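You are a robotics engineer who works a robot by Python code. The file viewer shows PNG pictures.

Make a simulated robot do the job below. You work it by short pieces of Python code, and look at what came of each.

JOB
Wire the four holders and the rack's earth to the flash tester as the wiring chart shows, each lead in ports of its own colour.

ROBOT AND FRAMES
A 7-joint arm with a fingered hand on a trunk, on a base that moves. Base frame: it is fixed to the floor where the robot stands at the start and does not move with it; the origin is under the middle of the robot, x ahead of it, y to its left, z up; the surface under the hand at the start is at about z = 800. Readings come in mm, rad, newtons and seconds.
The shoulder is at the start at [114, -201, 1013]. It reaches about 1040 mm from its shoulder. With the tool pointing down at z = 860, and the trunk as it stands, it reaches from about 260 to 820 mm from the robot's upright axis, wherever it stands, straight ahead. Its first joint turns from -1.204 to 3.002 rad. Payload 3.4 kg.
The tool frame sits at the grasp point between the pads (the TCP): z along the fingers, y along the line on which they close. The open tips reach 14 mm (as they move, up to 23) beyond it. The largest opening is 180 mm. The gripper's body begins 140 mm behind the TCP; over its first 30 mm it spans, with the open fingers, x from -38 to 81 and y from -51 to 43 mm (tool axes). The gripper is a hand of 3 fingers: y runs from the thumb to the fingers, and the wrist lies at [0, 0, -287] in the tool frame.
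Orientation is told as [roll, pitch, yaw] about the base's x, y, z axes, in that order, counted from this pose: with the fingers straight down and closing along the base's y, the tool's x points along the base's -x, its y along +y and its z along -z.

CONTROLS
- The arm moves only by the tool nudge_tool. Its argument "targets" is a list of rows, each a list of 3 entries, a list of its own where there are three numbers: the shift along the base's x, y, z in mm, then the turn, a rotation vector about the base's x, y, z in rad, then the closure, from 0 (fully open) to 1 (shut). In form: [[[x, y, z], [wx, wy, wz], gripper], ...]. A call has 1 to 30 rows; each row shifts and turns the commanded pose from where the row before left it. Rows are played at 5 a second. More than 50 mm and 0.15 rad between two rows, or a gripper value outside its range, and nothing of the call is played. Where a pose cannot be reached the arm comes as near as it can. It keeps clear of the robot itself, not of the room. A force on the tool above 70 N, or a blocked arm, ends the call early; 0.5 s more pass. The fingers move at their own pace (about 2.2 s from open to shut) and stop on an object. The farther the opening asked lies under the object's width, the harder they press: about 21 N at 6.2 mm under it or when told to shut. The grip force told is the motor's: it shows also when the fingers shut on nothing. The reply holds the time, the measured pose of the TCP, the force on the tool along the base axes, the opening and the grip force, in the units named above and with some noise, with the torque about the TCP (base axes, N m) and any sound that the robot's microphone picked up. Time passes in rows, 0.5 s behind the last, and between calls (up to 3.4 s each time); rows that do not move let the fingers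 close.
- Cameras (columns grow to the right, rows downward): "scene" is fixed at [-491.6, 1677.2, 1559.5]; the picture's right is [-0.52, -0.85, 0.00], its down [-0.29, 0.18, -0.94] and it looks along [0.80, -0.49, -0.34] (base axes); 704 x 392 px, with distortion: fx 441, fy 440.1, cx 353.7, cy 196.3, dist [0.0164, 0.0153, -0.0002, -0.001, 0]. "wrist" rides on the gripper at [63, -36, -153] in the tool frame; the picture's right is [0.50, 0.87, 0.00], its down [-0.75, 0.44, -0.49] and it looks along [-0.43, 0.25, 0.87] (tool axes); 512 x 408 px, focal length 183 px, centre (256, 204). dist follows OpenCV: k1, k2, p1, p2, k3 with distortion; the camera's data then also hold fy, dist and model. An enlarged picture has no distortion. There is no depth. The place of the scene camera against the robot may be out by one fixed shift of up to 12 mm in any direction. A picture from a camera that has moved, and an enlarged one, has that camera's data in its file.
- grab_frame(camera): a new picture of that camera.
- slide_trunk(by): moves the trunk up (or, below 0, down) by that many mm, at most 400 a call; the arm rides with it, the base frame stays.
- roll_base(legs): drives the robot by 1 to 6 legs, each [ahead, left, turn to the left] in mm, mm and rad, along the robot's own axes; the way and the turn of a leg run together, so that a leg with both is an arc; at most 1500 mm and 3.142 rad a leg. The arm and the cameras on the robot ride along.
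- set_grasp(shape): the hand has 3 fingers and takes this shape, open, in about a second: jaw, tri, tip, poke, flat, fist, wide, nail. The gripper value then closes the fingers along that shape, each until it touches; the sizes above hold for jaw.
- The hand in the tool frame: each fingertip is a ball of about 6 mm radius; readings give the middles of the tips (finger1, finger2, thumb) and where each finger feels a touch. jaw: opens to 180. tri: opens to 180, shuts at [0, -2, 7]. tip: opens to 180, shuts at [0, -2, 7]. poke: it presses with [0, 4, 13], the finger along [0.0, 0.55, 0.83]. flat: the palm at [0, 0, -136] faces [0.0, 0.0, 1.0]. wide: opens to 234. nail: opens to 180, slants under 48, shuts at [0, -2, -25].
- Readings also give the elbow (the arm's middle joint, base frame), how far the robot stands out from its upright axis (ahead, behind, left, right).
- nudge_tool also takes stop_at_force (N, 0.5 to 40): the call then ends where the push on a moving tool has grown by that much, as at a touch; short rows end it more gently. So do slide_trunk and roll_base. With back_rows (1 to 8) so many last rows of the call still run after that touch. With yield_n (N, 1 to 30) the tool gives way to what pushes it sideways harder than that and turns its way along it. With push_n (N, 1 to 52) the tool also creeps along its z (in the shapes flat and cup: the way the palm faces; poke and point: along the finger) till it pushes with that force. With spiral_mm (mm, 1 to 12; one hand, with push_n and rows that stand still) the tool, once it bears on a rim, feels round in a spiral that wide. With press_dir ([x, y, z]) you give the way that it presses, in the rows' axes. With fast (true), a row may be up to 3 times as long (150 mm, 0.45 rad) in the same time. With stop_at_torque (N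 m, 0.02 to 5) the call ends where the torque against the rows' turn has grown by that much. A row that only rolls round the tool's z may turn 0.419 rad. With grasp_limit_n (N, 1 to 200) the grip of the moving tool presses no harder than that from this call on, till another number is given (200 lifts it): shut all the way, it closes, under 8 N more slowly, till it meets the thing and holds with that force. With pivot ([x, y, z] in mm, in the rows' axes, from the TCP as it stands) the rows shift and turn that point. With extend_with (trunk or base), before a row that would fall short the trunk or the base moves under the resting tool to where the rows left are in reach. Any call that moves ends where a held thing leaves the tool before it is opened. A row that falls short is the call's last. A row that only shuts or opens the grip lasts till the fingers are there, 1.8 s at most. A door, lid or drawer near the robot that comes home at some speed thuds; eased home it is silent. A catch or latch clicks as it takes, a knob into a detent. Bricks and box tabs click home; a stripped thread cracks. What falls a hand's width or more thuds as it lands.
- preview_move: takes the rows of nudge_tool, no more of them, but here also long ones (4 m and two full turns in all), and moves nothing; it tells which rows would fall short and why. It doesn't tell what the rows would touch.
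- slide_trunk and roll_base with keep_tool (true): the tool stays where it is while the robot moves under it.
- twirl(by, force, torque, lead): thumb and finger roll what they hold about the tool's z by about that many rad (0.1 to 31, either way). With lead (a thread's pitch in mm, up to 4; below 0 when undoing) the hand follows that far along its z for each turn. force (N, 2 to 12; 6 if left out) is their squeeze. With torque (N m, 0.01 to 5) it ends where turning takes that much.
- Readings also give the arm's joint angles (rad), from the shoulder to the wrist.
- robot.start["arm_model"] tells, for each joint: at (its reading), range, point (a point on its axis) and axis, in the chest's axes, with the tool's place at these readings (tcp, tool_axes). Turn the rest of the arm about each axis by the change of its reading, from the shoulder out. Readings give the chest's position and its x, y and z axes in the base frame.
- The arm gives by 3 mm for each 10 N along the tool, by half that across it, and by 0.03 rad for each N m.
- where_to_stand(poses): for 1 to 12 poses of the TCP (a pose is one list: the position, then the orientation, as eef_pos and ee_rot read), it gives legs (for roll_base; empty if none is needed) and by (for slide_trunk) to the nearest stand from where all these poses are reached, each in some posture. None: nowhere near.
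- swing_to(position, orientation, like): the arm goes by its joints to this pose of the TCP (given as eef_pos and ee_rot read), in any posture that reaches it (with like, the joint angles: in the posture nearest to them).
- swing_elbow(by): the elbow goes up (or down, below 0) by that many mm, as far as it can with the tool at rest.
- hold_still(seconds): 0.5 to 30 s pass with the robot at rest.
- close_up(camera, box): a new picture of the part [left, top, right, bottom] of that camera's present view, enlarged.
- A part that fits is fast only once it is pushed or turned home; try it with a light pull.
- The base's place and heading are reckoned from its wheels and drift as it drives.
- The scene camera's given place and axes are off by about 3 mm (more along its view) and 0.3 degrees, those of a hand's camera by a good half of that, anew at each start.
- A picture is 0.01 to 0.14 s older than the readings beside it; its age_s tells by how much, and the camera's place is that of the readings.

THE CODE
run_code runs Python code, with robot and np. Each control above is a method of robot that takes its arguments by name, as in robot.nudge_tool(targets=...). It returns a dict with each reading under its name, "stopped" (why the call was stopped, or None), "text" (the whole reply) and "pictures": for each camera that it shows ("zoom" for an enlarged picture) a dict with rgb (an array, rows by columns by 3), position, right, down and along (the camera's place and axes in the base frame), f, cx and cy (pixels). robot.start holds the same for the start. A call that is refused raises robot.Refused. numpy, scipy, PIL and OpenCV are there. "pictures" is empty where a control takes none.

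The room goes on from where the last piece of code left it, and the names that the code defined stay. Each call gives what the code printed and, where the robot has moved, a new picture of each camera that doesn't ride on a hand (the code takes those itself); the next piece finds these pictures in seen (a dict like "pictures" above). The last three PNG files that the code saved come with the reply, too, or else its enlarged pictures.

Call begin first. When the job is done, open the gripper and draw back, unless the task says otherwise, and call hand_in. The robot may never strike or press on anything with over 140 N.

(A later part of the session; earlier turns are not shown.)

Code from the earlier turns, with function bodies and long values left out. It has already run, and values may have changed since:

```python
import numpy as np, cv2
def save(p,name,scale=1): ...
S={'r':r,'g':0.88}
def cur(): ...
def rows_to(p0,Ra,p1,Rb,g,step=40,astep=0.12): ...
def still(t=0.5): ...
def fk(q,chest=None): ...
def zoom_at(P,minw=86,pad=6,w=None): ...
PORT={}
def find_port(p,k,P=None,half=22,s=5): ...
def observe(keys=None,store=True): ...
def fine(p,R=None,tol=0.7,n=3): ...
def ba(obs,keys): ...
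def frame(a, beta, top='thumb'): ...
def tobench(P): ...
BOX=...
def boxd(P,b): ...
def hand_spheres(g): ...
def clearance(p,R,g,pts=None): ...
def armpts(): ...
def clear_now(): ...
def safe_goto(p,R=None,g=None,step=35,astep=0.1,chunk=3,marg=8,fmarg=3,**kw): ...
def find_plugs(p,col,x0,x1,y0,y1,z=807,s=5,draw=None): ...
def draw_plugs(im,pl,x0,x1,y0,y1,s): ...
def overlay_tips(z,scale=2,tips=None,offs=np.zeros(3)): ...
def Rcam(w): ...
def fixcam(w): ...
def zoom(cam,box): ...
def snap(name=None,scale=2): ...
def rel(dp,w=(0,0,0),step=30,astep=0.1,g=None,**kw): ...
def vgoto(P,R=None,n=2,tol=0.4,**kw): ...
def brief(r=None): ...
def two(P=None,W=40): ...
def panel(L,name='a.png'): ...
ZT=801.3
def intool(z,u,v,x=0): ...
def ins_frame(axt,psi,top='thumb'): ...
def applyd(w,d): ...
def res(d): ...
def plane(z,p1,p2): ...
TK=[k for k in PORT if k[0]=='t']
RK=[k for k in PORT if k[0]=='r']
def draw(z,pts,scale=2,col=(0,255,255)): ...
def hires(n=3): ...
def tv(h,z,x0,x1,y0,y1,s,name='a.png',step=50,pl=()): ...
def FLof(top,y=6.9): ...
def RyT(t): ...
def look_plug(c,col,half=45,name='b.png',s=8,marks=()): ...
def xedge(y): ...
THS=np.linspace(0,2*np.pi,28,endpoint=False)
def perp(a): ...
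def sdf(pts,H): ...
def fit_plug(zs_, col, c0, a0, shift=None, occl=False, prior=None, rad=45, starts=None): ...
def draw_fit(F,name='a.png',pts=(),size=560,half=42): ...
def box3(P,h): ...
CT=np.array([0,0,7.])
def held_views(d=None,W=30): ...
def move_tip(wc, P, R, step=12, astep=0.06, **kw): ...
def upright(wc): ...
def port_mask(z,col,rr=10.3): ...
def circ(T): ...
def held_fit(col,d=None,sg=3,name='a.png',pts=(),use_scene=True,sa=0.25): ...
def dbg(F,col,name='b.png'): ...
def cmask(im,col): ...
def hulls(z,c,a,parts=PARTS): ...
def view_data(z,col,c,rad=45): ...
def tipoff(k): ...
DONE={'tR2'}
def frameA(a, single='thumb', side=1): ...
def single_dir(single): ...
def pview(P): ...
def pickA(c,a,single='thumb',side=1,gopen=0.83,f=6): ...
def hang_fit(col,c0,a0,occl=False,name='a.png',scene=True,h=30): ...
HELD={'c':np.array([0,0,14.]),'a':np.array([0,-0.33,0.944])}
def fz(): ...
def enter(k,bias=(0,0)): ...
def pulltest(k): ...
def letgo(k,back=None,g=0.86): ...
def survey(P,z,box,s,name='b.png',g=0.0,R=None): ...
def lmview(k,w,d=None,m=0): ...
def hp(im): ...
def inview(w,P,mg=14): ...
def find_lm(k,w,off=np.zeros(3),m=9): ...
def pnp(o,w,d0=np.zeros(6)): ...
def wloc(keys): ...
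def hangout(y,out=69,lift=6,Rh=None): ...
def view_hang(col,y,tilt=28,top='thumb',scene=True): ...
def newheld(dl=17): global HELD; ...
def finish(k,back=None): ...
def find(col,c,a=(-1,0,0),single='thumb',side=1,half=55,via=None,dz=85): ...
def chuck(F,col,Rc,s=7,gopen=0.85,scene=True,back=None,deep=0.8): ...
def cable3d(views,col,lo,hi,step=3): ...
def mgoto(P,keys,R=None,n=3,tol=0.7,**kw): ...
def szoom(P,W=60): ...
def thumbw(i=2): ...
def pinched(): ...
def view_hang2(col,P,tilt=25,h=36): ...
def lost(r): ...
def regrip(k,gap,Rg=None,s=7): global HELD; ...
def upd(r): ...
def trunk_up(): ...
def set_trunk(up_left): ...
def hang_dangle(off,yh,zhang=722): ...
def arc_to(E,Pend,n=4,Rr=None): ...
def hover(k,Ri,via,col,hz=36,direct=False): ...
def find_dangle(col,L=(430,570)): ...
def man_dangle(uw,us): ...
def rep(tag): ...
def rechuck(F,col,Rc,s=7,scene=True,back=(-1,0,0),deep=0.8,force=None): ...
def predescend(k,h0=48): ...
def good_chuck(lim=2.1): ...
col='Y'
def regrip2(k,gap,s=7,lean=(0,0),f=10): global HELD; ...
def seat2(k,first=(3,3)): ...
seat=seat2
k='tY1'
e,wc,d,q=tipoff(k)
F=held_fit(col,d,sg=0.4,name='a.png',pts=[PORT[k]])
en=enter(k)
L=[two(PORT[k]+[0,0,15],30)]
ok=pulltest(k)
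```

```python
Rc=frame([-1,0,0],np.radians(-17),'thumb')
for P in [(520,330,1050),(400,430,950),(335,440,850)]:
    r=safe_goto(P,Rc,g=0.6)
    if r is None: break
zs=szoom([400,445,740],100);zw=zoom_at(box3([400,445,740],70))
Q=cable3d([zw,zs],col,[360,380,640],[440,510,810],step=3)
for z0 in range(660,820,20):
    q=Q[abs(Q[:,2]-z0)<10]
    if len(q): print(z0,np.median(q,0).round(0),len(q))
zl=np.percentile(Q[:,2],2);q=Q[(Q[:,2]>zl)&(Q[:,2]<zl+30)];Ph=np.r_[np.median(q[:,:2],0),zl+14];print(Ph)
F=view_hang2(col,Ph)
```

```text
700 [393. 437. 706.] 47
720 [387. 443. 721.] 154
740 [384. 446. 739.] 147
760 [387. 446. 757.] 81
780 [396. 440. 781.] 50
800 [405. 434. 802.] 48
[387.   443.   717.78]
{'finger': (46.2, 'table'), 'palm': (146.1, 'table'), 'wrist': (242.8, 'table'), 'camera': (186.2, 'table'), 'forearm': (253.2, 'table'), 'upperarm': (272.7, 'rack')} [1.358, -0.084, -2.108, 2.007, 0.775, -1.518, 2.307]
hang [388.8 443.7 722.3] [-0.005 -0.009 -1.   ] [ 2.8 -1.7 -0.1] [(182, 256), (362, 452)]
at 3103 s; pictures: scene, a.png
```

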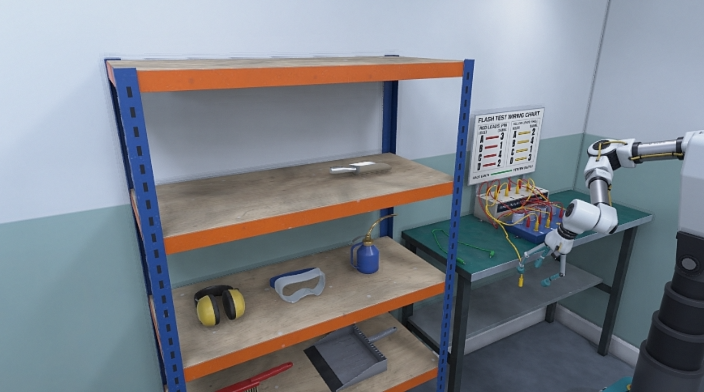

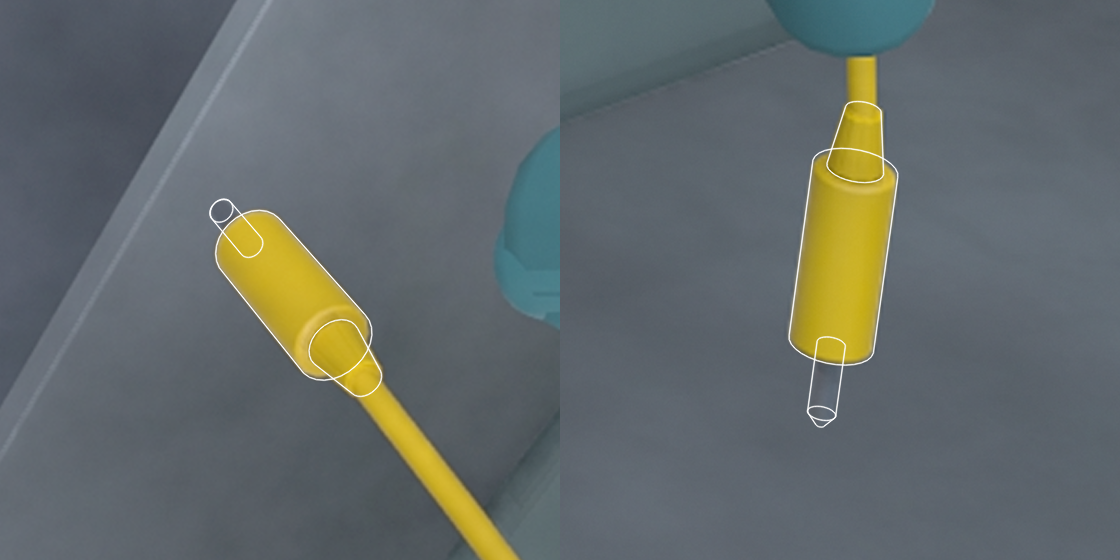

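```python
for t in (-28,-32,-36,-40):
    Rc=frame([-1,0,0],np.radians(t),'thumb');cl=clearance(F['c']-F['a']*6-Rc@CT,Rc,0.82);print(t,cl)
    if cl['finger'][0]>6: break
F=chuck(F,col,Rc,s=6,deep=0.8,gopen=0.82)
```

```text
-28 {'finger': (10.3, 'table'), 'palm': (82.1, 'table'), 'wrist': (177.6, 'table'), 'camera': (126.7, 'table')}
plan {'finger': (10.3, 'table'), 'palm': (82.1, 'table'), 'wrist': (177.6, 'table'), 'camera': (126.7, 'table')}
hang [389.1 442.7 721.3] [-0.001 -0.013 -1.   ] [ 2.4 -2.3 -0.1] [(221, 325), (130, 225)]
hang [389.3 443.3 721.9] [-0.003 -0.01  -1.   ] [ 3.1 -1.8 -0.2] [(211, 329), (351, 444)]
at [ 0.1 -0.5  0.2]
 6N circ [-1.1  2.5] r 10.3 w 9.3 F 5.8 [[8.7, 5.5], [-11.1, 5.1], [-0.1, -7.8]]
 7N circ [-1.4  2.8] r 10.5 w 9.6 F 7.1 [[8.7, 5.5], [-11.2, 6.5], [0.2, -7.5]]
chuck ok False [-1.4  2.8] 10.5
hang [389.8 442.3 720.4] [-0.01  -0.002 -1.   ] [ 2.9 -2.  -0.2] [(196, 321), (362, 451)]
at [-0.4  0.3  0.2]
 6N circ [0.7 2.8] r 9.7 w 7.5 F 6.4 [[9.7, 6.4], [-8.8, 4.7], [-0.1, -6.9]]
 7N circ [0.7 2.9] r 9.7 w 9.4 F 7.6 [[9.7, 6.4], [-8.8, 4.7], [0.0, -6.8]]
chuck ok False [0.7 2.9] 9.7
hang [389.2 442.6 719.7] [-0.01   0.003 -1.   ] [ 2.7 -2.5 -0.2] [(199, 325), (350, 451)]
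at [-0.5  0.  -0.7]
 6N circ [1.  0.1] r 10.3 w 10.3 F 6.0 [[10.2, 4.7], [-8.5, 4.2], [-0.1, -10.1]]
 7N circ [1.  0.1] r 10.3 w 9.8 F 6.7 [[10.2, 4.7], [-8.5, 4.2], [-0.1, -10.1]]
chuck ok True [1.  0.1] 10.3
at 3132 s; pictures: scene, c.png
```

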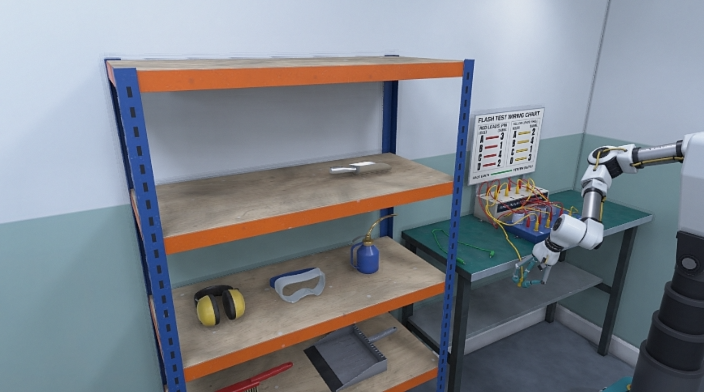

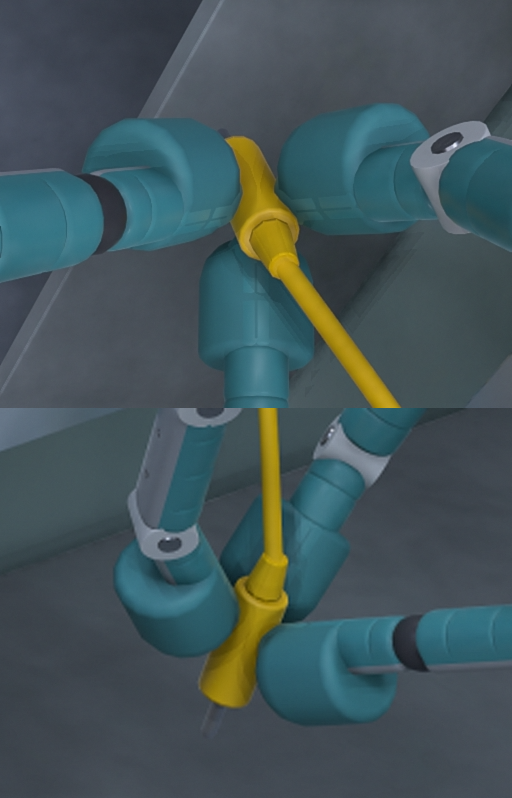

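```python
k='rYC';newheld(15);Ri=ins_frame(HELD['a'],0.0)
rel([-14,0,2]);rel([-10,0,45]);rep('off')
r=safe_goto([365,435,900],Ri,step=14)
r=safe_goto([420,370,1080],Ri,step=14,stop_at_force=1.5) and safe_goto([440,230,1150],Ri,step=14,stop_at_force=1.5);rep('up');brief()
save(szoom([580,260,950],190),'b.png',1.5)
```

```text
off circ [0.8 0.2] r 10.4 w 9.8 F 7.0 [[10.2, 4.7], [-7.9, 5.8], [-0.1, -10.1]]
up circ [1.7 0.2] r 10.5 w 10.6 F 6.8 [[10.5, 5.9], [-8.1, 3.7], [-0.1, -10.1]]
time: 3153.8 | eef_pos: [439.9, 229.6, 1150.2] | ee_rot: [0.263, 0.0, -1.567] | force: [-0.6, 0.1, 0.4] | torque: [0.02, 0.01, 0.01] | width: 10.6 | grip_force: 6.8 | fingertips: [[10.5, 5.9, 6.0], [-8.1, 3.7, 7.3], [-0.1, -10.1, 5.5]] | touch: [[6.3, 4.0, 6.5], [-4.1, 3.1, 6.9], [0.0, -5.6, 6.9]]
at 3154 s; pictures: scene, b.png
```

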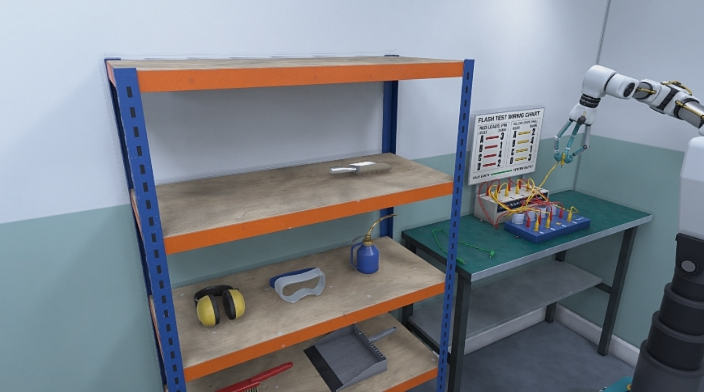

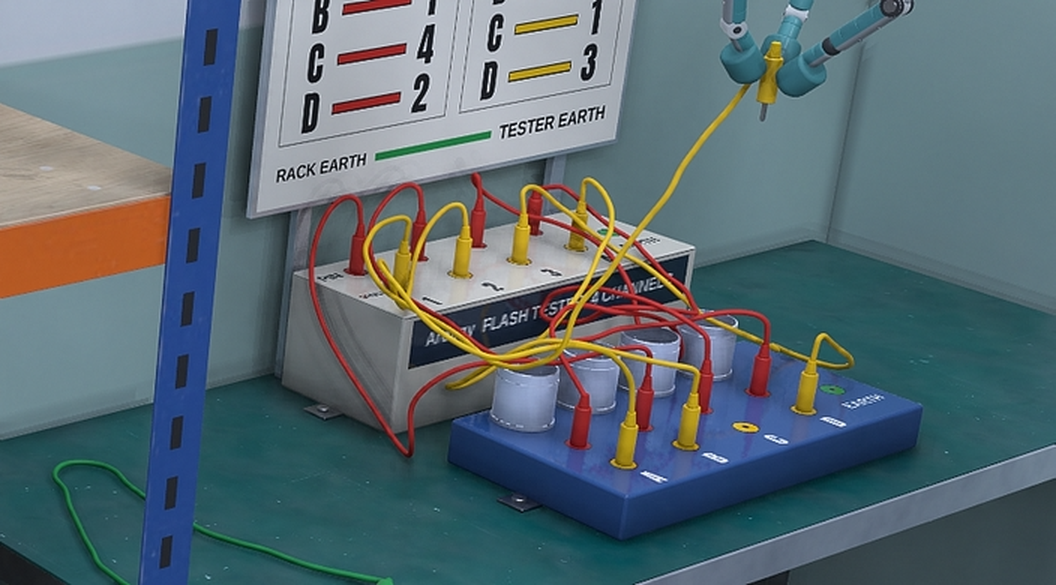

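```python
r=safe_goto([470,140,1030],Ri,step=10,stop_at_force=1.5);rep('mid')
if r is not None: F=hover(k,Ri,[],col,hz=42)
```

```text
mid circ [1.7 0.2] r 10.5 w 10.6 F 7.4 [[10.5, 5.9], [-8.1, 3.7], [-0.1, -10.1]]
time: 3165.6 | eef_pos: [493.9, 96.5, 922.8] | ee_rot: [0.262, -0.002, -1.57] | force: [-0.9, 0.0, -0.5] | mean force: [0.22, 0.03, 0.07] | torque: [0.01, 0.01, 0.01] | width: 10.7 | grip_force: 7.1 | fingertips: [[10.5, 5.9, 6.0], [-8.1, 3.7, 7.3], [-0.1, -10.1, 5.5]] | touch: [[6.2, 4.3, 5.9], [-3.9, 2.8, 5.6], [-0.3, -5.7, 6.9]]
{'finger': (72.5, 'holders'), 'palm': (177.3, 'holders'), 'wrist': (276.1, 'holders'), 'camera': (206.9, 'rack'), 'forearm': (161.5, 'rwall'), 'upperarm': (168.5, 'rwall')}
[ 5.110e-01 -2.175e+00  2.170e-01 -3.000e-03 -0.000e+00 -2.000e-03] (5, 0.25)
held c [ 2.09 -1.6  11.29] a [ 0.026 -0.246  0.969] tip [ 2.83 -8.73 39.39] circ [1.7 0.2] world a [ 0.013  0.022 -1.   ] sh [ 0.54 -0.39 -0.11] [(226, 412), (192, 477)]
tip-port [-2.2  0.3 42.9]
at 3166 s; pictures: scene, a.png, b.png
```

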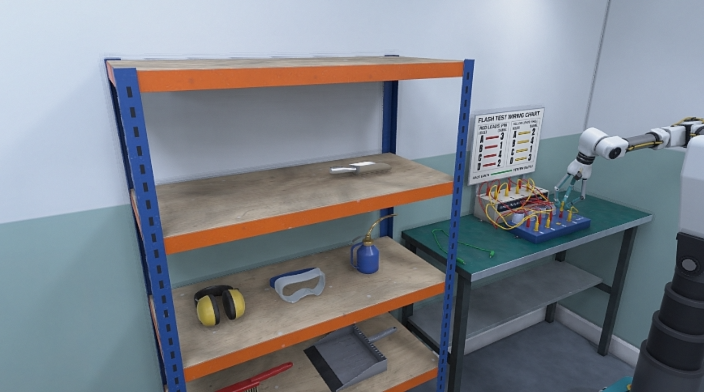

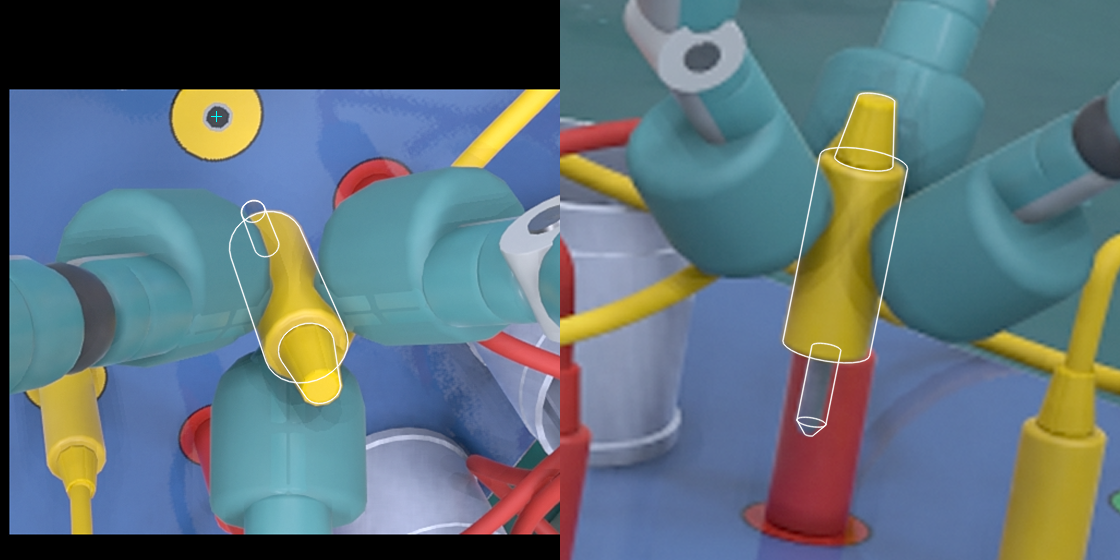

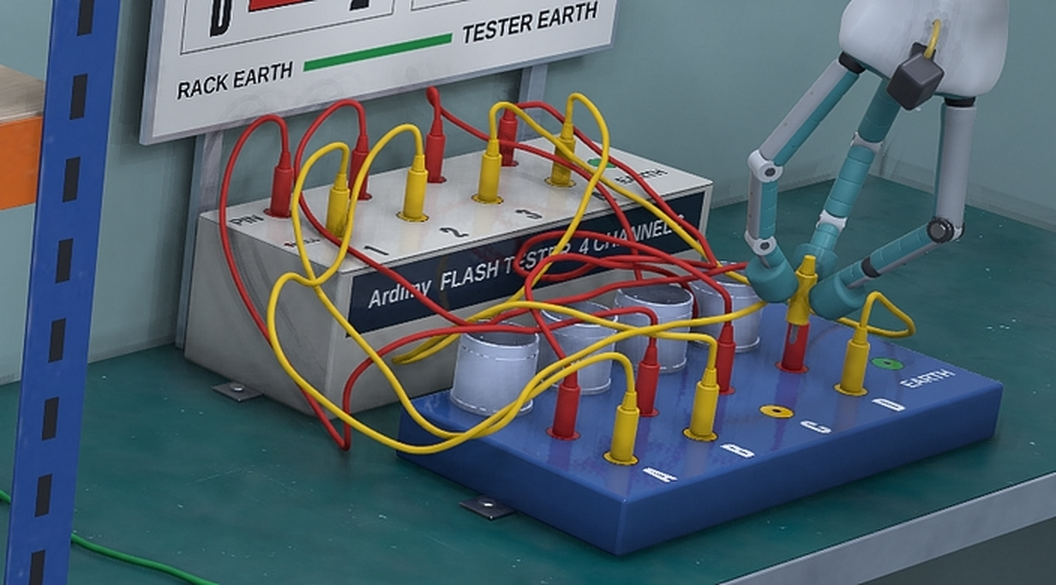

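```python
ok=finish(k);print(ok,DONE)
```

```text
hover [ 0.53 -0.05  3.35] (5, 0.23) tilt 1.7
STOP: stopped in row 10: the force on the tool changed by as much as was ask
enter [-0.14  0.   -5.61] (5, 0.17) f 0.18
NOTE: heard: snap
seat [(3.9, 0.2, 0.0, np.float64(-0.5)), (5.0, -0.0, -0.2, np.float64(-0.5)), (5.6, -0.3, -0.1, np.float64(0.4)), (6.5, -0.1, -0.3, np.float64(0.5)), 8.3, (8.2, -0.0, -0.6, np.float64(0.7)), 9.9, (8.0, -0.3, -0.5, np.float64(1.0)), 10.5, (10.0, -0.3, -0.5, np.float64(0.6)), (10.8, 0.1, -0.2, np.float64(0.8)), (12.8, -0.8, -1.2, np.float64(0.8)), (13.7, -0.7, -1.6, np.float64(1.2)), (8.8, -0.1, -0.6, np.float64(1.2))] [ -0.1   0.4 -16.4] True
time: 3191.8 | eef_pos: [497.9, 98.4, 862.1] | ee_rot: [0.25, -0.023, -1.566] | force: [0.3, -1.5, 8.7] | mean force: [-0.1, -0.6, 8.78] | torque: [-0.02, -0.04, 0.01] | width: 11.7 | grip_force: 10.6 | fingertips: [[8.3, 5.4, 6.7], [-8.6, 4.5, 6.9], [0.6, -8.1, 6.0]] | touch: [[6.4, 5.3, 6.7], [-3.4, 3.6, 6.2], [0.3, -5.1, 5.2]]
pull [4.2, 3.7, -0.4, -1.5, -4.2] [ -0.5  -0.6 -15. ]
holds True
True {'tR1', 'rRC', 'rRD', 'rYB', 'rRB', 'tR3', 'tY1', 'rYD', 'tY3', 'tR2', 'rRA', 'rYA', 'rYC', 'tY2', 'tY4', 'tR4'}
at 3207 s; pictures: scene, a.png, b.png
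```

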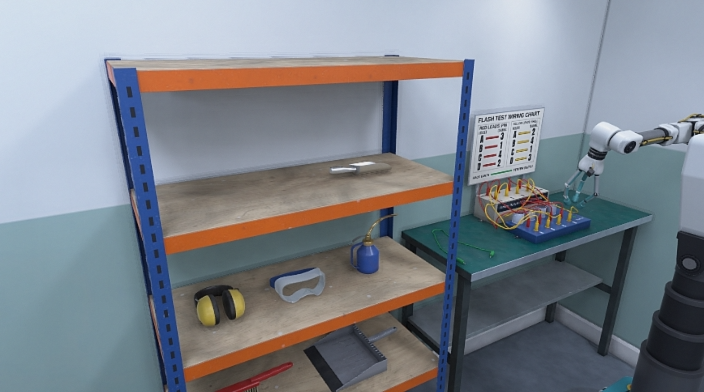

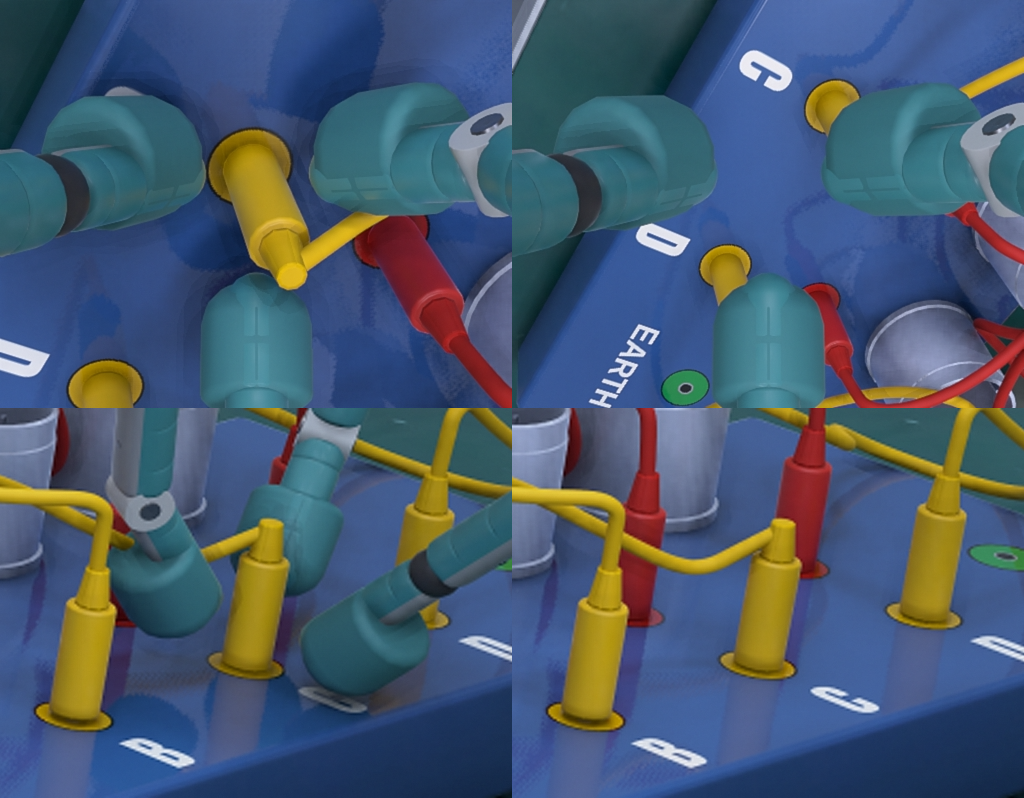

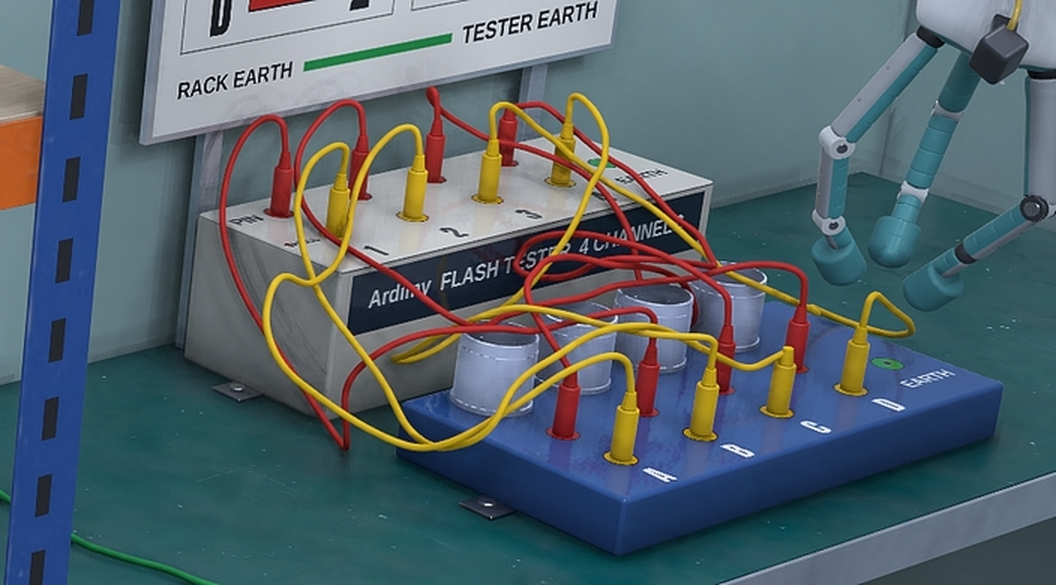

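```python
newheld(15);Ri=ins_frame(HELD['a'],0.0)
r=safe_goto([450,60,1040],Ri,g=0.6)
r=safe_goto([480,-40,1000],Ri);still(0.6);print(clear_now())
def near(k,cols=('R','Y'),hb=60):
    P=PORT[k];wc,d,q=wloc(TK if k[0]=='t' else RK)
    zw=applyd(zoom_at(box3(P+[0,0,25],60)),d);zs=szoom(P+[0,0,25],55)
    for c_l in cols:
        Q=cable3d([zw,zs],c_l,P+[-hb,-hb,0],P+[hb,hb,80],step=2)
        if len(Q)==0: continue
        Q=Q-P;rr=np.hypot(Q[:,0],Q[:,1]);print(c_l,len(Q),'nearest',Q[np.argsort(rr)[:6]].mean(0).round(0))
        for x0 in range(-hb,hb+1,12):
            qq=Q[abs(Q[:,0]-x0)<4]
            if len(qq): print('  ',x0,np.median(qq,0).round(0),len(qq),qq.std(0).round(0))
    return zw,zs
zw,zs=near('rGE');save(zw,'a.png',1.5);save(zs,'b.png',1.5)
```

```text
{'finger': (132.7, 'holders'), 'palm': (253.3, 'holders'), 'wrist': (325.1, 'chart'), 'camera': (281.7, 'holders'), 'forearm': (86.7, 'rwall'), 'upperarm': (93.7, 'rwall')}
R 601 nearest [24. 48.  5.]
   12 [16. 58.  4.] 1 [0. 0. 0.]
   24 [26. 54. 22.] 394 [ 2.  3. 15.]
   36 [34. 52. 16.] 21 [1. 2. 5.]
   48 [52. 54. 58.] 15 [1. 3. 2.]
   60 [58. 48. 56.] 3 [0. 6. 2.]
Y 2627 nearest [-5. -2. 19.]
   -36 [-34.  54.  54.] 37 [1. 2. 6.]
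   -24 [-24.  54.  42.] 90 [ 2.  3. 16.]
   -12 [-12.  52.  32.] 567 [ 2. 18. 17.]
   0 [ 0. 30. 14.] 363 [ 2. 21.  8.]
   12 [ 12. -28.  12.] 73 [2. 3. 6.]
   24 [ 25. -36.  18.] 70 [2. 2. 9.]
   36 [38. 20. 26.] 196 [ 2. 34. 10.]
   48 [48.  8. 20.] 115 [ 2. 36. 15.]
   60 [ 58. -20.  10.] 43 [ 0. 12.  6.]
at 3211 s; pictures: scene, a.png, b.png
```

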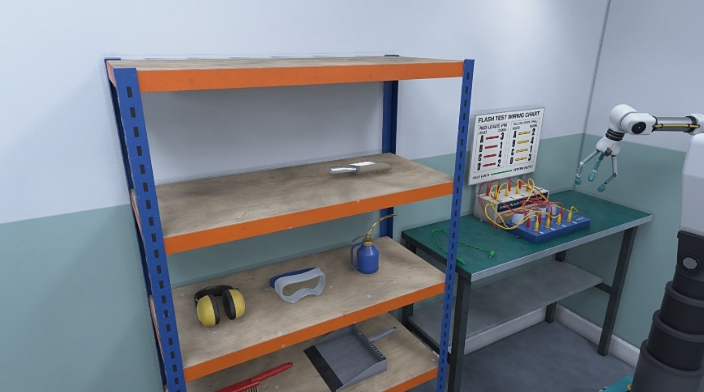

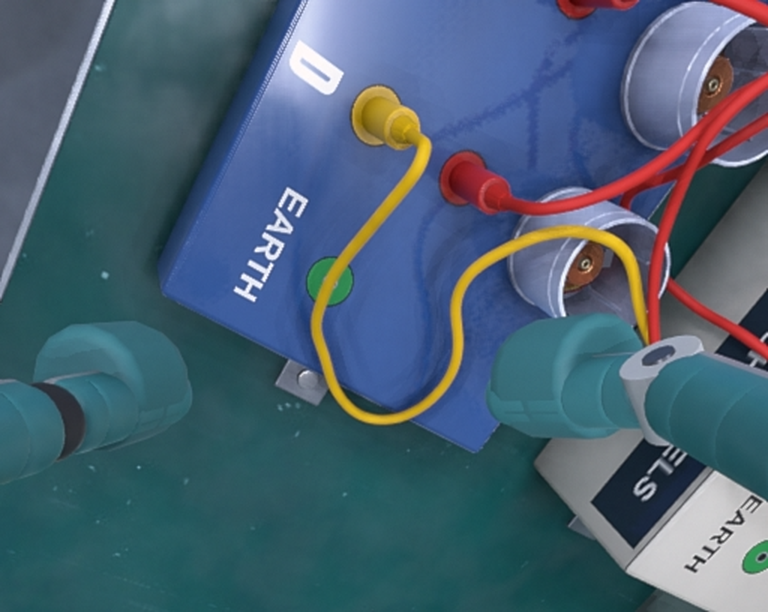

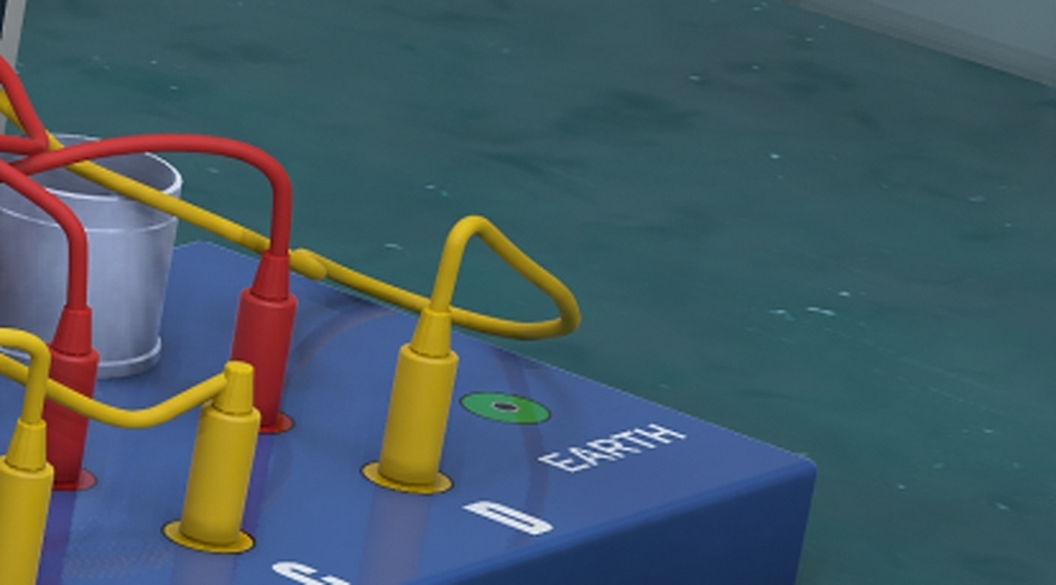

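```python
r=safe_goto([560,-30,1050],Ri)
r=safe_goto([690,-45,1040],Ri);still(0.6);print(clear_now(),S['r']['joint angles'])
zw,zs=near('tGE');save(zw,'a.png',1.5);save(zs,'b.png',1.5)
```

```text
{'finger': (77.6, 'chart'), 'palm': (100.8, 'chart'), 'wrist': (120.7, 'chart'), 'camera': (164.7, 'chart'), 'forearm': (132.3, 'chart'), 'upperarm': (201.7, 'rwall')} [1.587, 0.789, -1.463, 1.484, 1.382, -1.47, 0.691]
R 1336 nearest [-10.  33.   2.]
   -60 [-60.  30.   2.] 15 [1. 1. 2.]
   -48 [-48.  28.   8.] 26 [2. 1. 2.]
   -36 [-36.  28.  12.] 22 [2. 2. 2.]
   -24 [-22.  33.  18.] 12 [2. 2. 6.]
   -12 [-12.  36.  23.] 48 [ 2.  3. 12.]
   0 [ 0. 40.  8.] 28 [ 2.  3. 14.]
   12 [12. 50. 44.] 79 [ 2.  5. 16.]
   24 [24. 54. 16.] 113 [ 2.  4. 15.]
   36 [36. 54. 17.] 282 [ 2.  3. 11.]
   48 [49. 56. 14.] 18 [2. 3. 2.]
Y 1151 nearest [-8. 48.  3.]
   -60 [-58.  46.   2.] 17 [1. 2. 2.]
   -48 [-48.  52.   8.] 29 [2. 2. 4.]
   -36 [-36.  56.  16.] 67 [ 2.  2. 19.]
   -24 [-24.  54.  50.] 90 [ 2.  3. 18.]
   -12 [-12.  56.  24.] 329 [ 2.  3. 17.]
   0 [-2. 54. 18.] 43 [ 1.  2. 11.]
at 3216 s; pictures: scene, a.png, b.png
```

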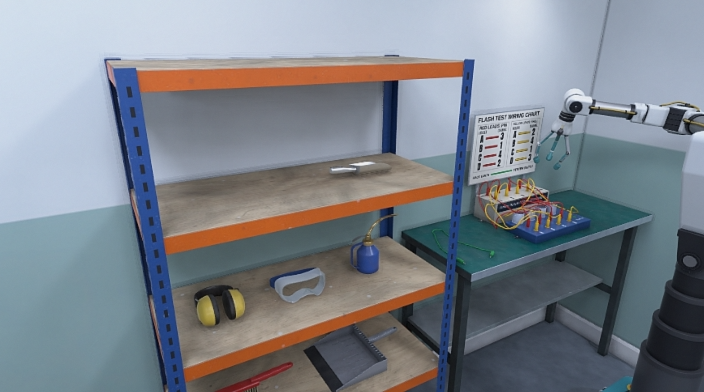

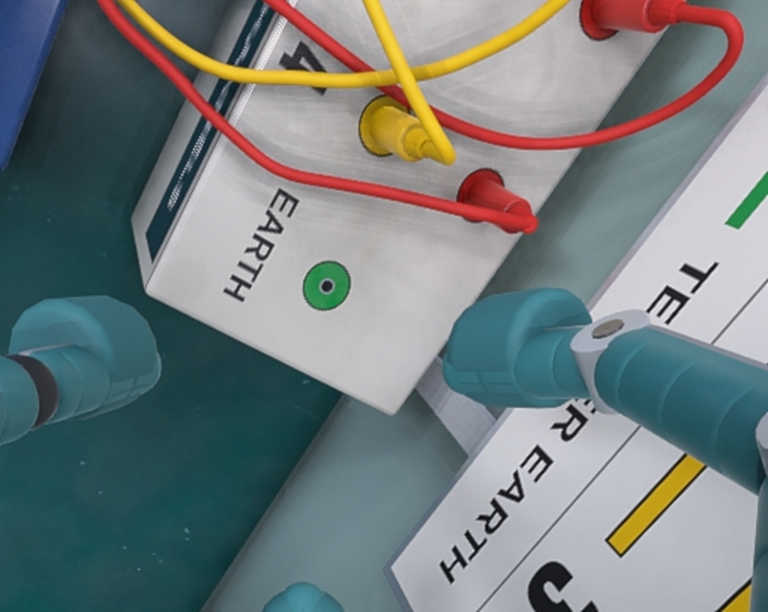

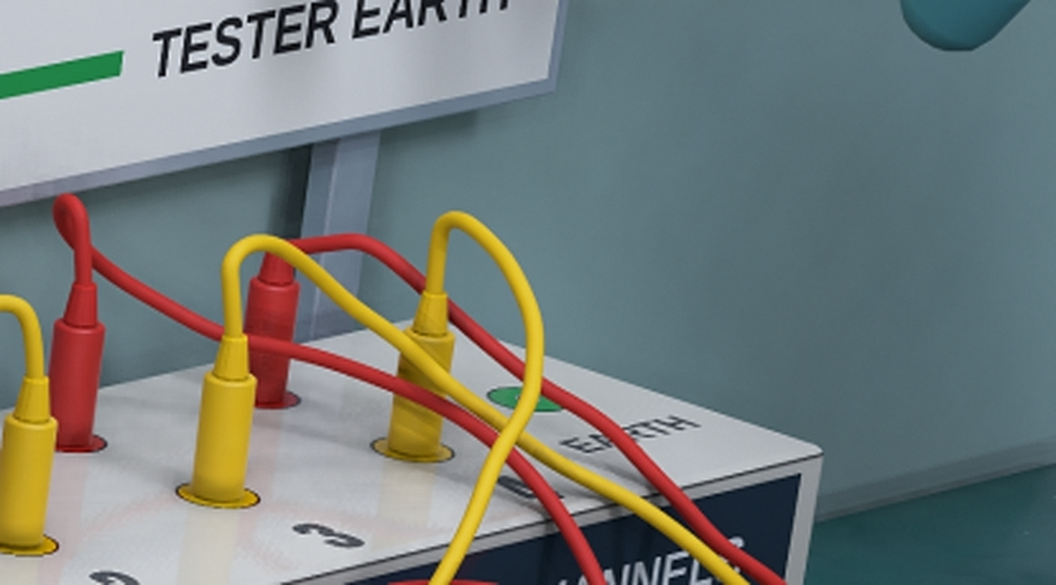

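```python
Rv=frame([-1,0,0],np.radians(-8),'thumb');P=PORT['rGE']
r=safe_goto([560,-30,1050],Ri)
r=safe_goto([455,-40,960],Rv,g=0.93);still(0.5)
mgoto(P+[-48,-12,45],RK,Rv,n=2,step=12,stop_at_force=2)
mgoto(P+[-42,-12,19],RK,Rv,n=2,step=6,stop_at_force=2);print(clear_now())
L=[two(P+[0,0,15],50)]
rel([55,0,0],step=5,stop_at_force=2);brief();L.append(two(P+[0,0,15],50))
rel([-35,0,2],step=8,stop_at_force=2);rel([-20,0,70],step=15,stop_at_force=2);still(0.8);L.append(two(P+[0,0,15],50));panel(L,'b.png')
```

```text
mgoto [ 0.1  0.5 -0.3] (2, 0.17)
mgoto [-0.  -0.2  0.5] (2, 0.09)
{'finger': (13.8, 'rack'), 'palm': (132.5, 'rack'), 'wrist': (222.6, 'holders'), 'camera': (153.5, 'rack'), 'forearm': (105.1, 'rwall'), 'upperarm': (112.1, 'rwall')}
time: 3230.4 | eef_pos: [522.8, -36.5, 857.7] | ee_rot: [0.142, -0.003, -1.568] | force: [0.0, 0.0, -0.3] | torque: [0.0, -0.01, -0.01] | width: 12.2 | grip_force: 0.1 | fingertips: [[11.0, 6.2, 7.0], [-10.2, 6.6, 7.1], [0.7, -13.2, 7.8]]
at 3236 s; pictures: scene, b.png
```

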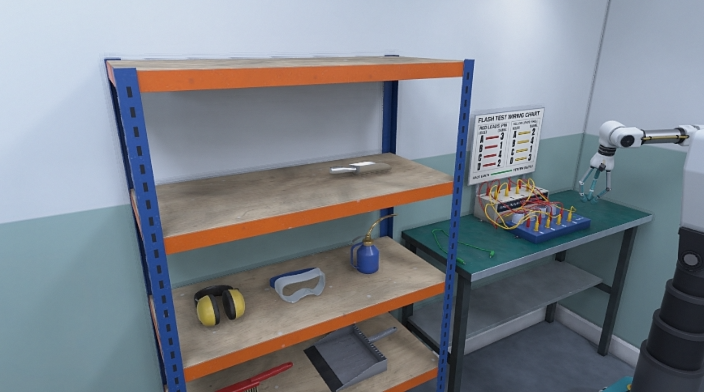

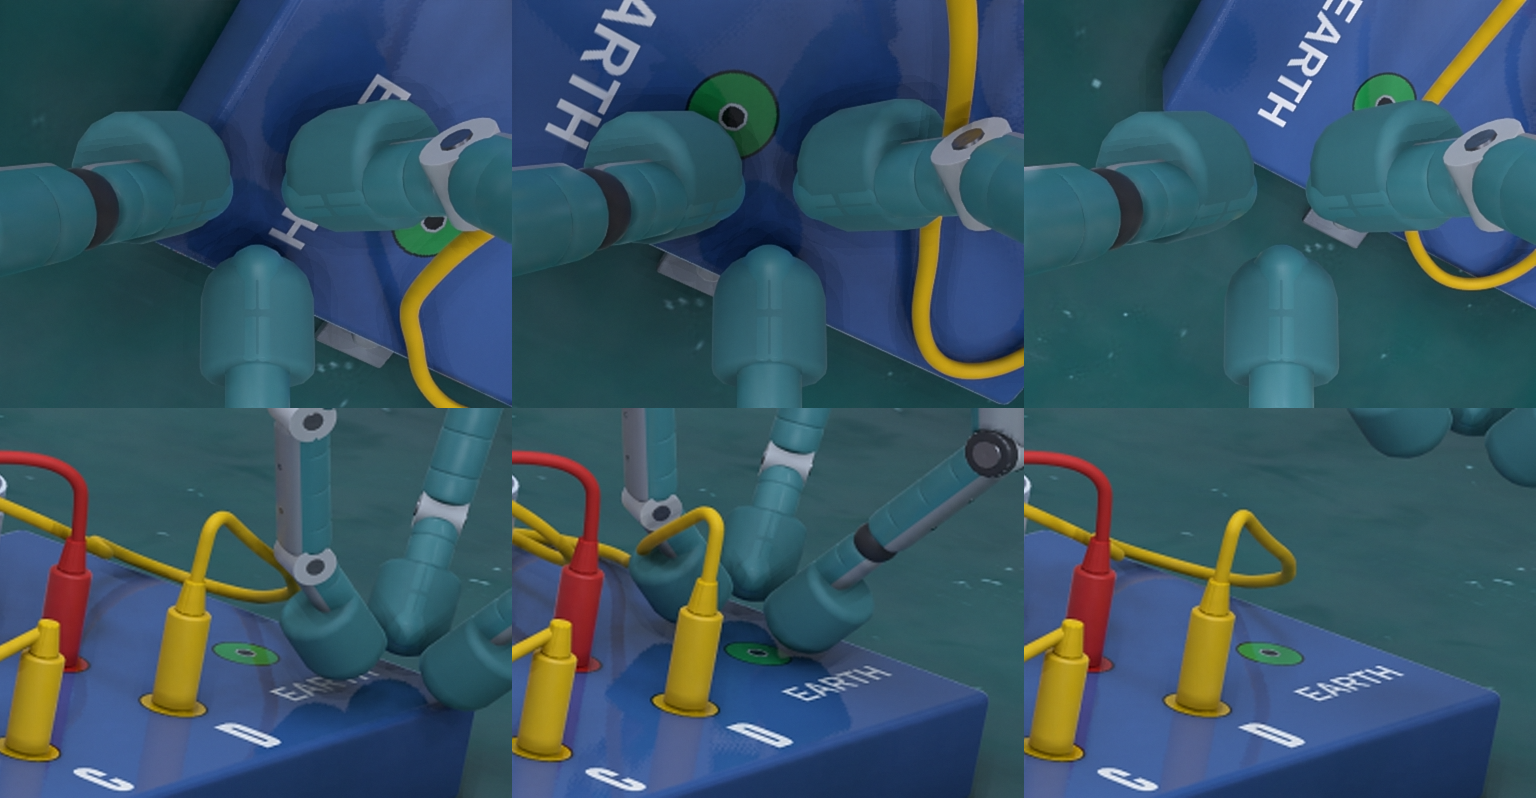

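```python
print(THS)
col='G'
r=safe_goto([420,0,1030],Rv,g=0.6)
r=safe_goto([420,330,1030],Rv)
h=survey([470,480,950],ZT+3,(420,820,440,680),2.6,g=0.9)
pl=look_plug([480,505,807],col,half=55,s=6,name='a.png');print(pl)
```

```text
[0.         0.22439948 0.44879895 0.67319843 0.8975979  1.12199738
 1.34639685 1.57079633 1.7951958  2.01959528 2.24399475 2.46839423
 2.6927937  2.91719318 3.14159265 3.36599213 3.5903916  3.81479108
 4.03919055 4.26359003 4.48798951 4.71238898 4.93678846 5.16118793
 5.38558741 5.60998688 5.83438636 6.05878583]
[(array([487.18541699, 498.01601115, 807.        ]), array([-0.51790672,  0.8554371 ,  0.        ]))]
at 3245 s; pictures: scene, b.png, a.png
```

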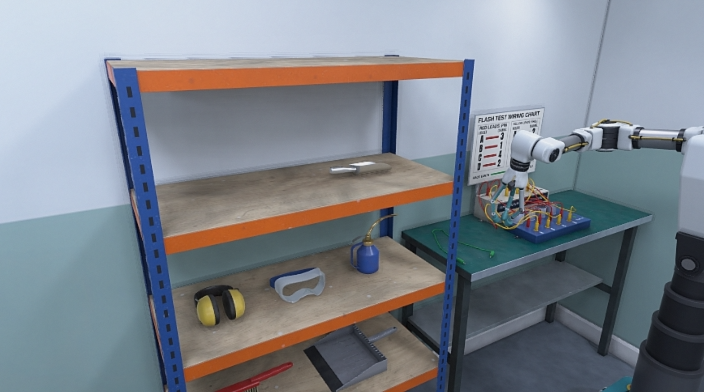

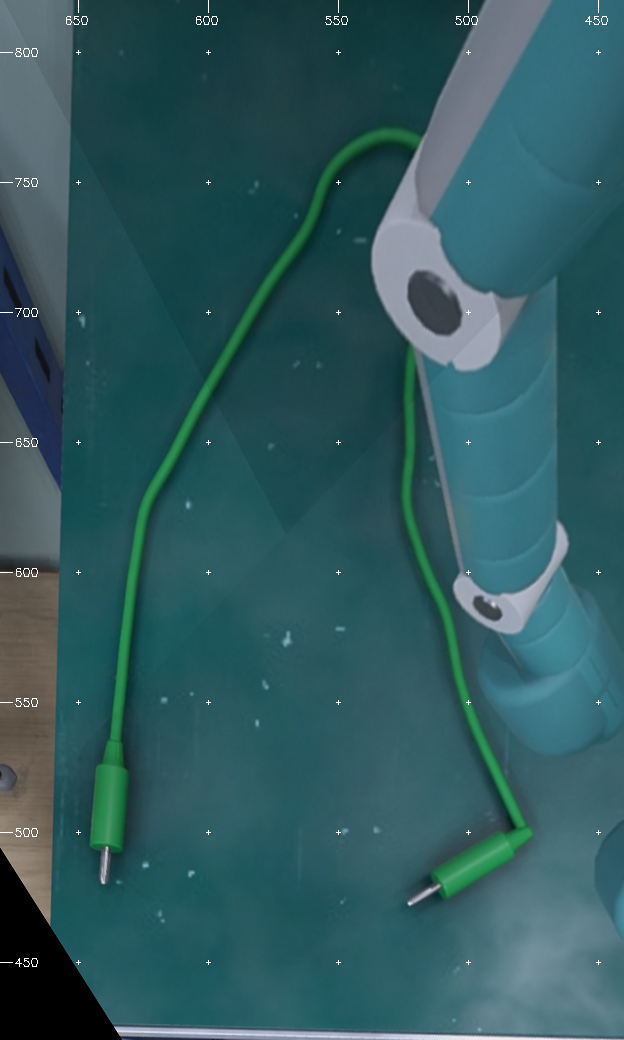

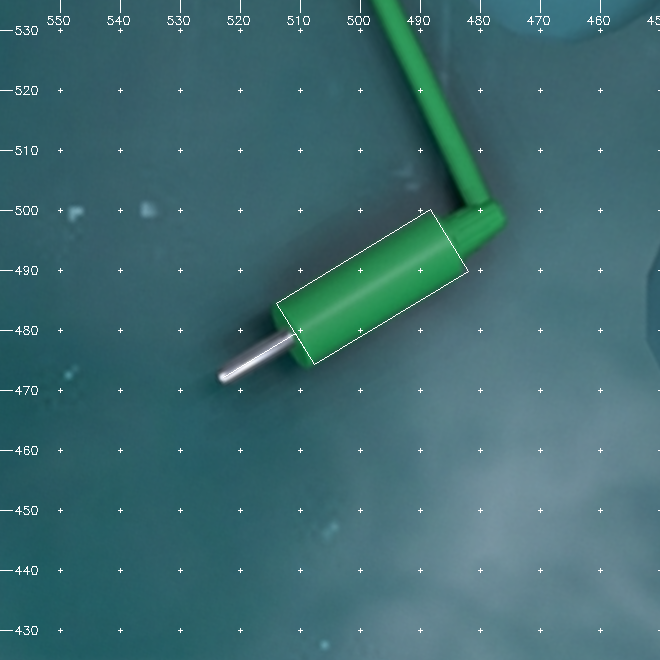

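```python
ad=np.array([-0.55,-0.835,0]);Rd=frame(ad,np.radians(-33),'thumb')
tipT=np.array([0,-15.5,7.]);Td=np.array([650,638,ZT+6]);Pd=Td-Rd@tipT
print(Pd.round(0),clearance(Pd,Rd,0.9),clearance(Pd+[0,0,30],Rd,0.9),BOX['shelf'])
pp,RR=cur();print(robot.preview_move(targets=rows_to(pp,RR,Pd,Rd,0.9,200,0.4))['text'])
```

```text
[655. 646. 822.] {'finger': (-1.4, 'shelf'), 'palm': (57.4, 'shelf'), 'wrist': (93.7, 'shelf'), 'camera': (72.8, 'shelf')} {'finger': (-1.4, 'shelf'), 'palm': (57.4, 'shelf'), 'wrist': (93.7, 'shelf'), 'camera': (72.8, 'shelf')} ([410, 680, 0], [840, 1800, 1600])
would fall short: row 3 (row 3: joint 2 at its end (1 is at the shoulder); short by 26.0 mm and 0.105 rad; the last pose is in reach with the trunk moved by -200.0 mm; with extend_with the robot looks for a place from which the rows are in reach)
fingertips at the last pose, as now bent (base frame): [[649.0, 661.0, 820.0], [672.0, 645.0, 819.0], [651.0, 638.0, 806.0]]
at 3245 s; pictures: scene
```

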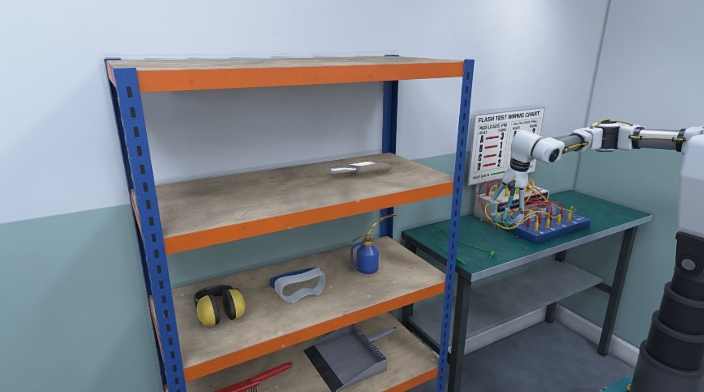

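```python
print(trunk_up());set_trunk(330);print(trunk_up(),clear_now())
for ad,be,Td in [([-0.45,-0.89,0],-38,[660,630]),([-0.55,-0.835,0],-38,[660,630]),([-0.45,-0.89,0],-42,[660,630])]:
    Rd=frame(ad,np.radians(be),'thumb');Pd=np.r_[Td,ZT+8]-Rd@tipT
    pp,RR=cur();print(Pd.round(0),clearance(Pd,Rd,0.9),robot.preview_move(targets=rows_to(pp,RR,Pd,Rd,0.9,200,0.4))['text'][:200])
```

```text
170.0
330.0 {'finger': (139.7, 'table'), 'palm': (150.9, 'shelf'), 'wrist': (131.4, 'shelf'), 'camera': (110.8, 'shelf'), 'forearm': (140.6, 'shelf'), 'upperarm': (235.9, 'holders')}
[664. 637. 824.] {'finger': (3.1, 'table'), 'palm': (81.3, 'shelf'), 'wrist': (129.1, 'shelf'), 'camera': (99.4, 'table')} every row is in reach
fingertips at the last pose, as now bent (base frame): [[655.0, 653.0, 824.0], [679.0, 640.0, 823.0], [660.0, 631.0, 809.0]]
[664. 637. 824.] {'finger': (3.1, 'table'), 'palm': (76.2, 'shelf'), 'wrist': (119.9, 'shelf'), 'camera': (89.6, 'shelf')} every row is in reach
fingertips at the last pose, as now bent (base frame): [[658.0, 653.0, 824.0], [680.0, 638.0, 823.0], [660.0, 631.0, 809.0]]
[663. 636. 825.] {'finger': (1.2, 'table'), 'palm': (90.2, 'shelf'), 'wrist': (144.0, 'shelf'), 'camera': (90.7, 'table')} every row is in reach
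fingertips at the last pose, as now bent (base frame): [[655.0, 652.0, 825.0], [678.0, 639.0, 824.0], [660.0, 631.0, 809.0]]
at 3248 s; pictures: scene
```

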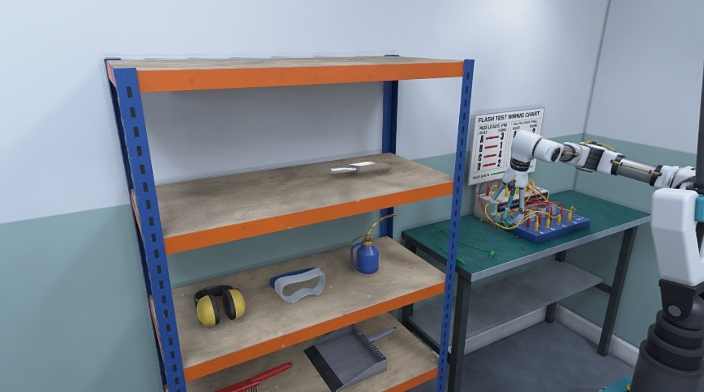

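```python
best=None
for be in (-27,-30,-33):
  for ad in ([-0.3,-0.954,0],[-0.5,-0.866,0]):
    Rd=frame(ad,np.radians(be),'thumb');Pd=np.r_[662,628,ZT+8]-Rd@tipT
    pp,RR=cur();cl=clearance(Pd+[0,0,25],Rd,0.92);t_=robot.preview_move(targets=rows_to(pp,RR,Pd,Rd,0.92,200,0.4))['text']
    print(be,ad,cl,t_[:40])
    if best is None and cl['finger'][0]>5 and 'every row' in t_: best=(Rd,Pd)
Rd,Pd=best
r=safe_goto([540,540,900],Rd,g=0.92)
r=r and safe_goto(Pd+[0,0,25],Rd,step=15,stop_at_force=3)
if r:
    r=rel([0,0,-32],step=2,stop_at_force=1.5);brief();print(clear_now())
    save(szoom([640,600,815],70),'b.png',1.5);save(zoom_at(box3([650,610,805],50)),'a.png',1.2)
```

```text
-27 [-0.3, -0.954, 0] {'finger': (12.5, 'shelf'), 'palm': (60.4, 'shelf'), 'wrist': (93.6, 'shelf'), 'camera': (98.8, 'shelf')} would fall short: row 4 (row 4: joint 2 
-27 [-0.5, -0.866, 0] {'finger': (6.8, 'shelf'), 'palm': (55.1, 'shelf'), 'wrist': (83.7, 'shelf'), 'camera': (77.0, 'shelf')} every row is in reach
fingertips at the 
-30 [-0.3, -0.954, 0] {'finger': (14.6, 'shelf'), 'palm': (68.4, 'shelf'), 'wrist': (107.0, 'shelf'), 'camera': (105.6, 'shelf')} every row is in reach
fingertips at the 
-30 [-0.5, -0.866, 0] {'finger': (8.6, 'shelf'), 'palm': (62.4, 'shelf'), 'wrist': (95.9, 'shelf'), 'camera': (83.3, 'shelf')} every row is in reach
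fingertips at the 
-33 [-0.3, -0.954, 0] {'finger': (16.7, 'shelf'), 'palm': (76.2, 'shelf'), 'wrist': (120.0, 'shelf'), 'camera': (112.2, 'shelf')} every row is in reach
fingertips at the 
-33 [-0.5, -0.866, 0] {'finger': (10.5, 'shelf'), 'palm': (69.5, 'shelf'), 'wrist': (107.8, 'shelf'), 'camera': (89.2, 'shelf')} every row is in reach
fingertips at the 
STOP: stopped in row 16: the force on the tool changed by as much as was ask
time: 3264.2 | eef_pos: [666.2, 636.7, 818.2] | ee_rot: [0.475, 0.0, -0.53] | force: [0.9, -0.1, 1.6] | torque: [0.03, -0.01, -0.03] | width: 15.6 | grip_force: 0.0 | fingertips: [[10.2, 6.8, 7.1], [-12.6, 7.1, 6.5], [0.5, -12.7, 6.4]] | touch: [-, -, [0.6, -14.9, 14.0]] | stopped in row 16: the force on the tool changed by as much as was asked; the commanded pose now lies on the row's line, as far along as the tool got
{'finger': (1.7, 'table'), 'palm': (55.9, 'shelf'), 'wrist': (84.7, 'shelf'), 'camera': (77.3, 'shelf'), 'forearm': (94.3, 'shelf'), 'upperarm': (178.2, 'rack')}
at 3264 s; pictures: scene, b.png, a.png
```

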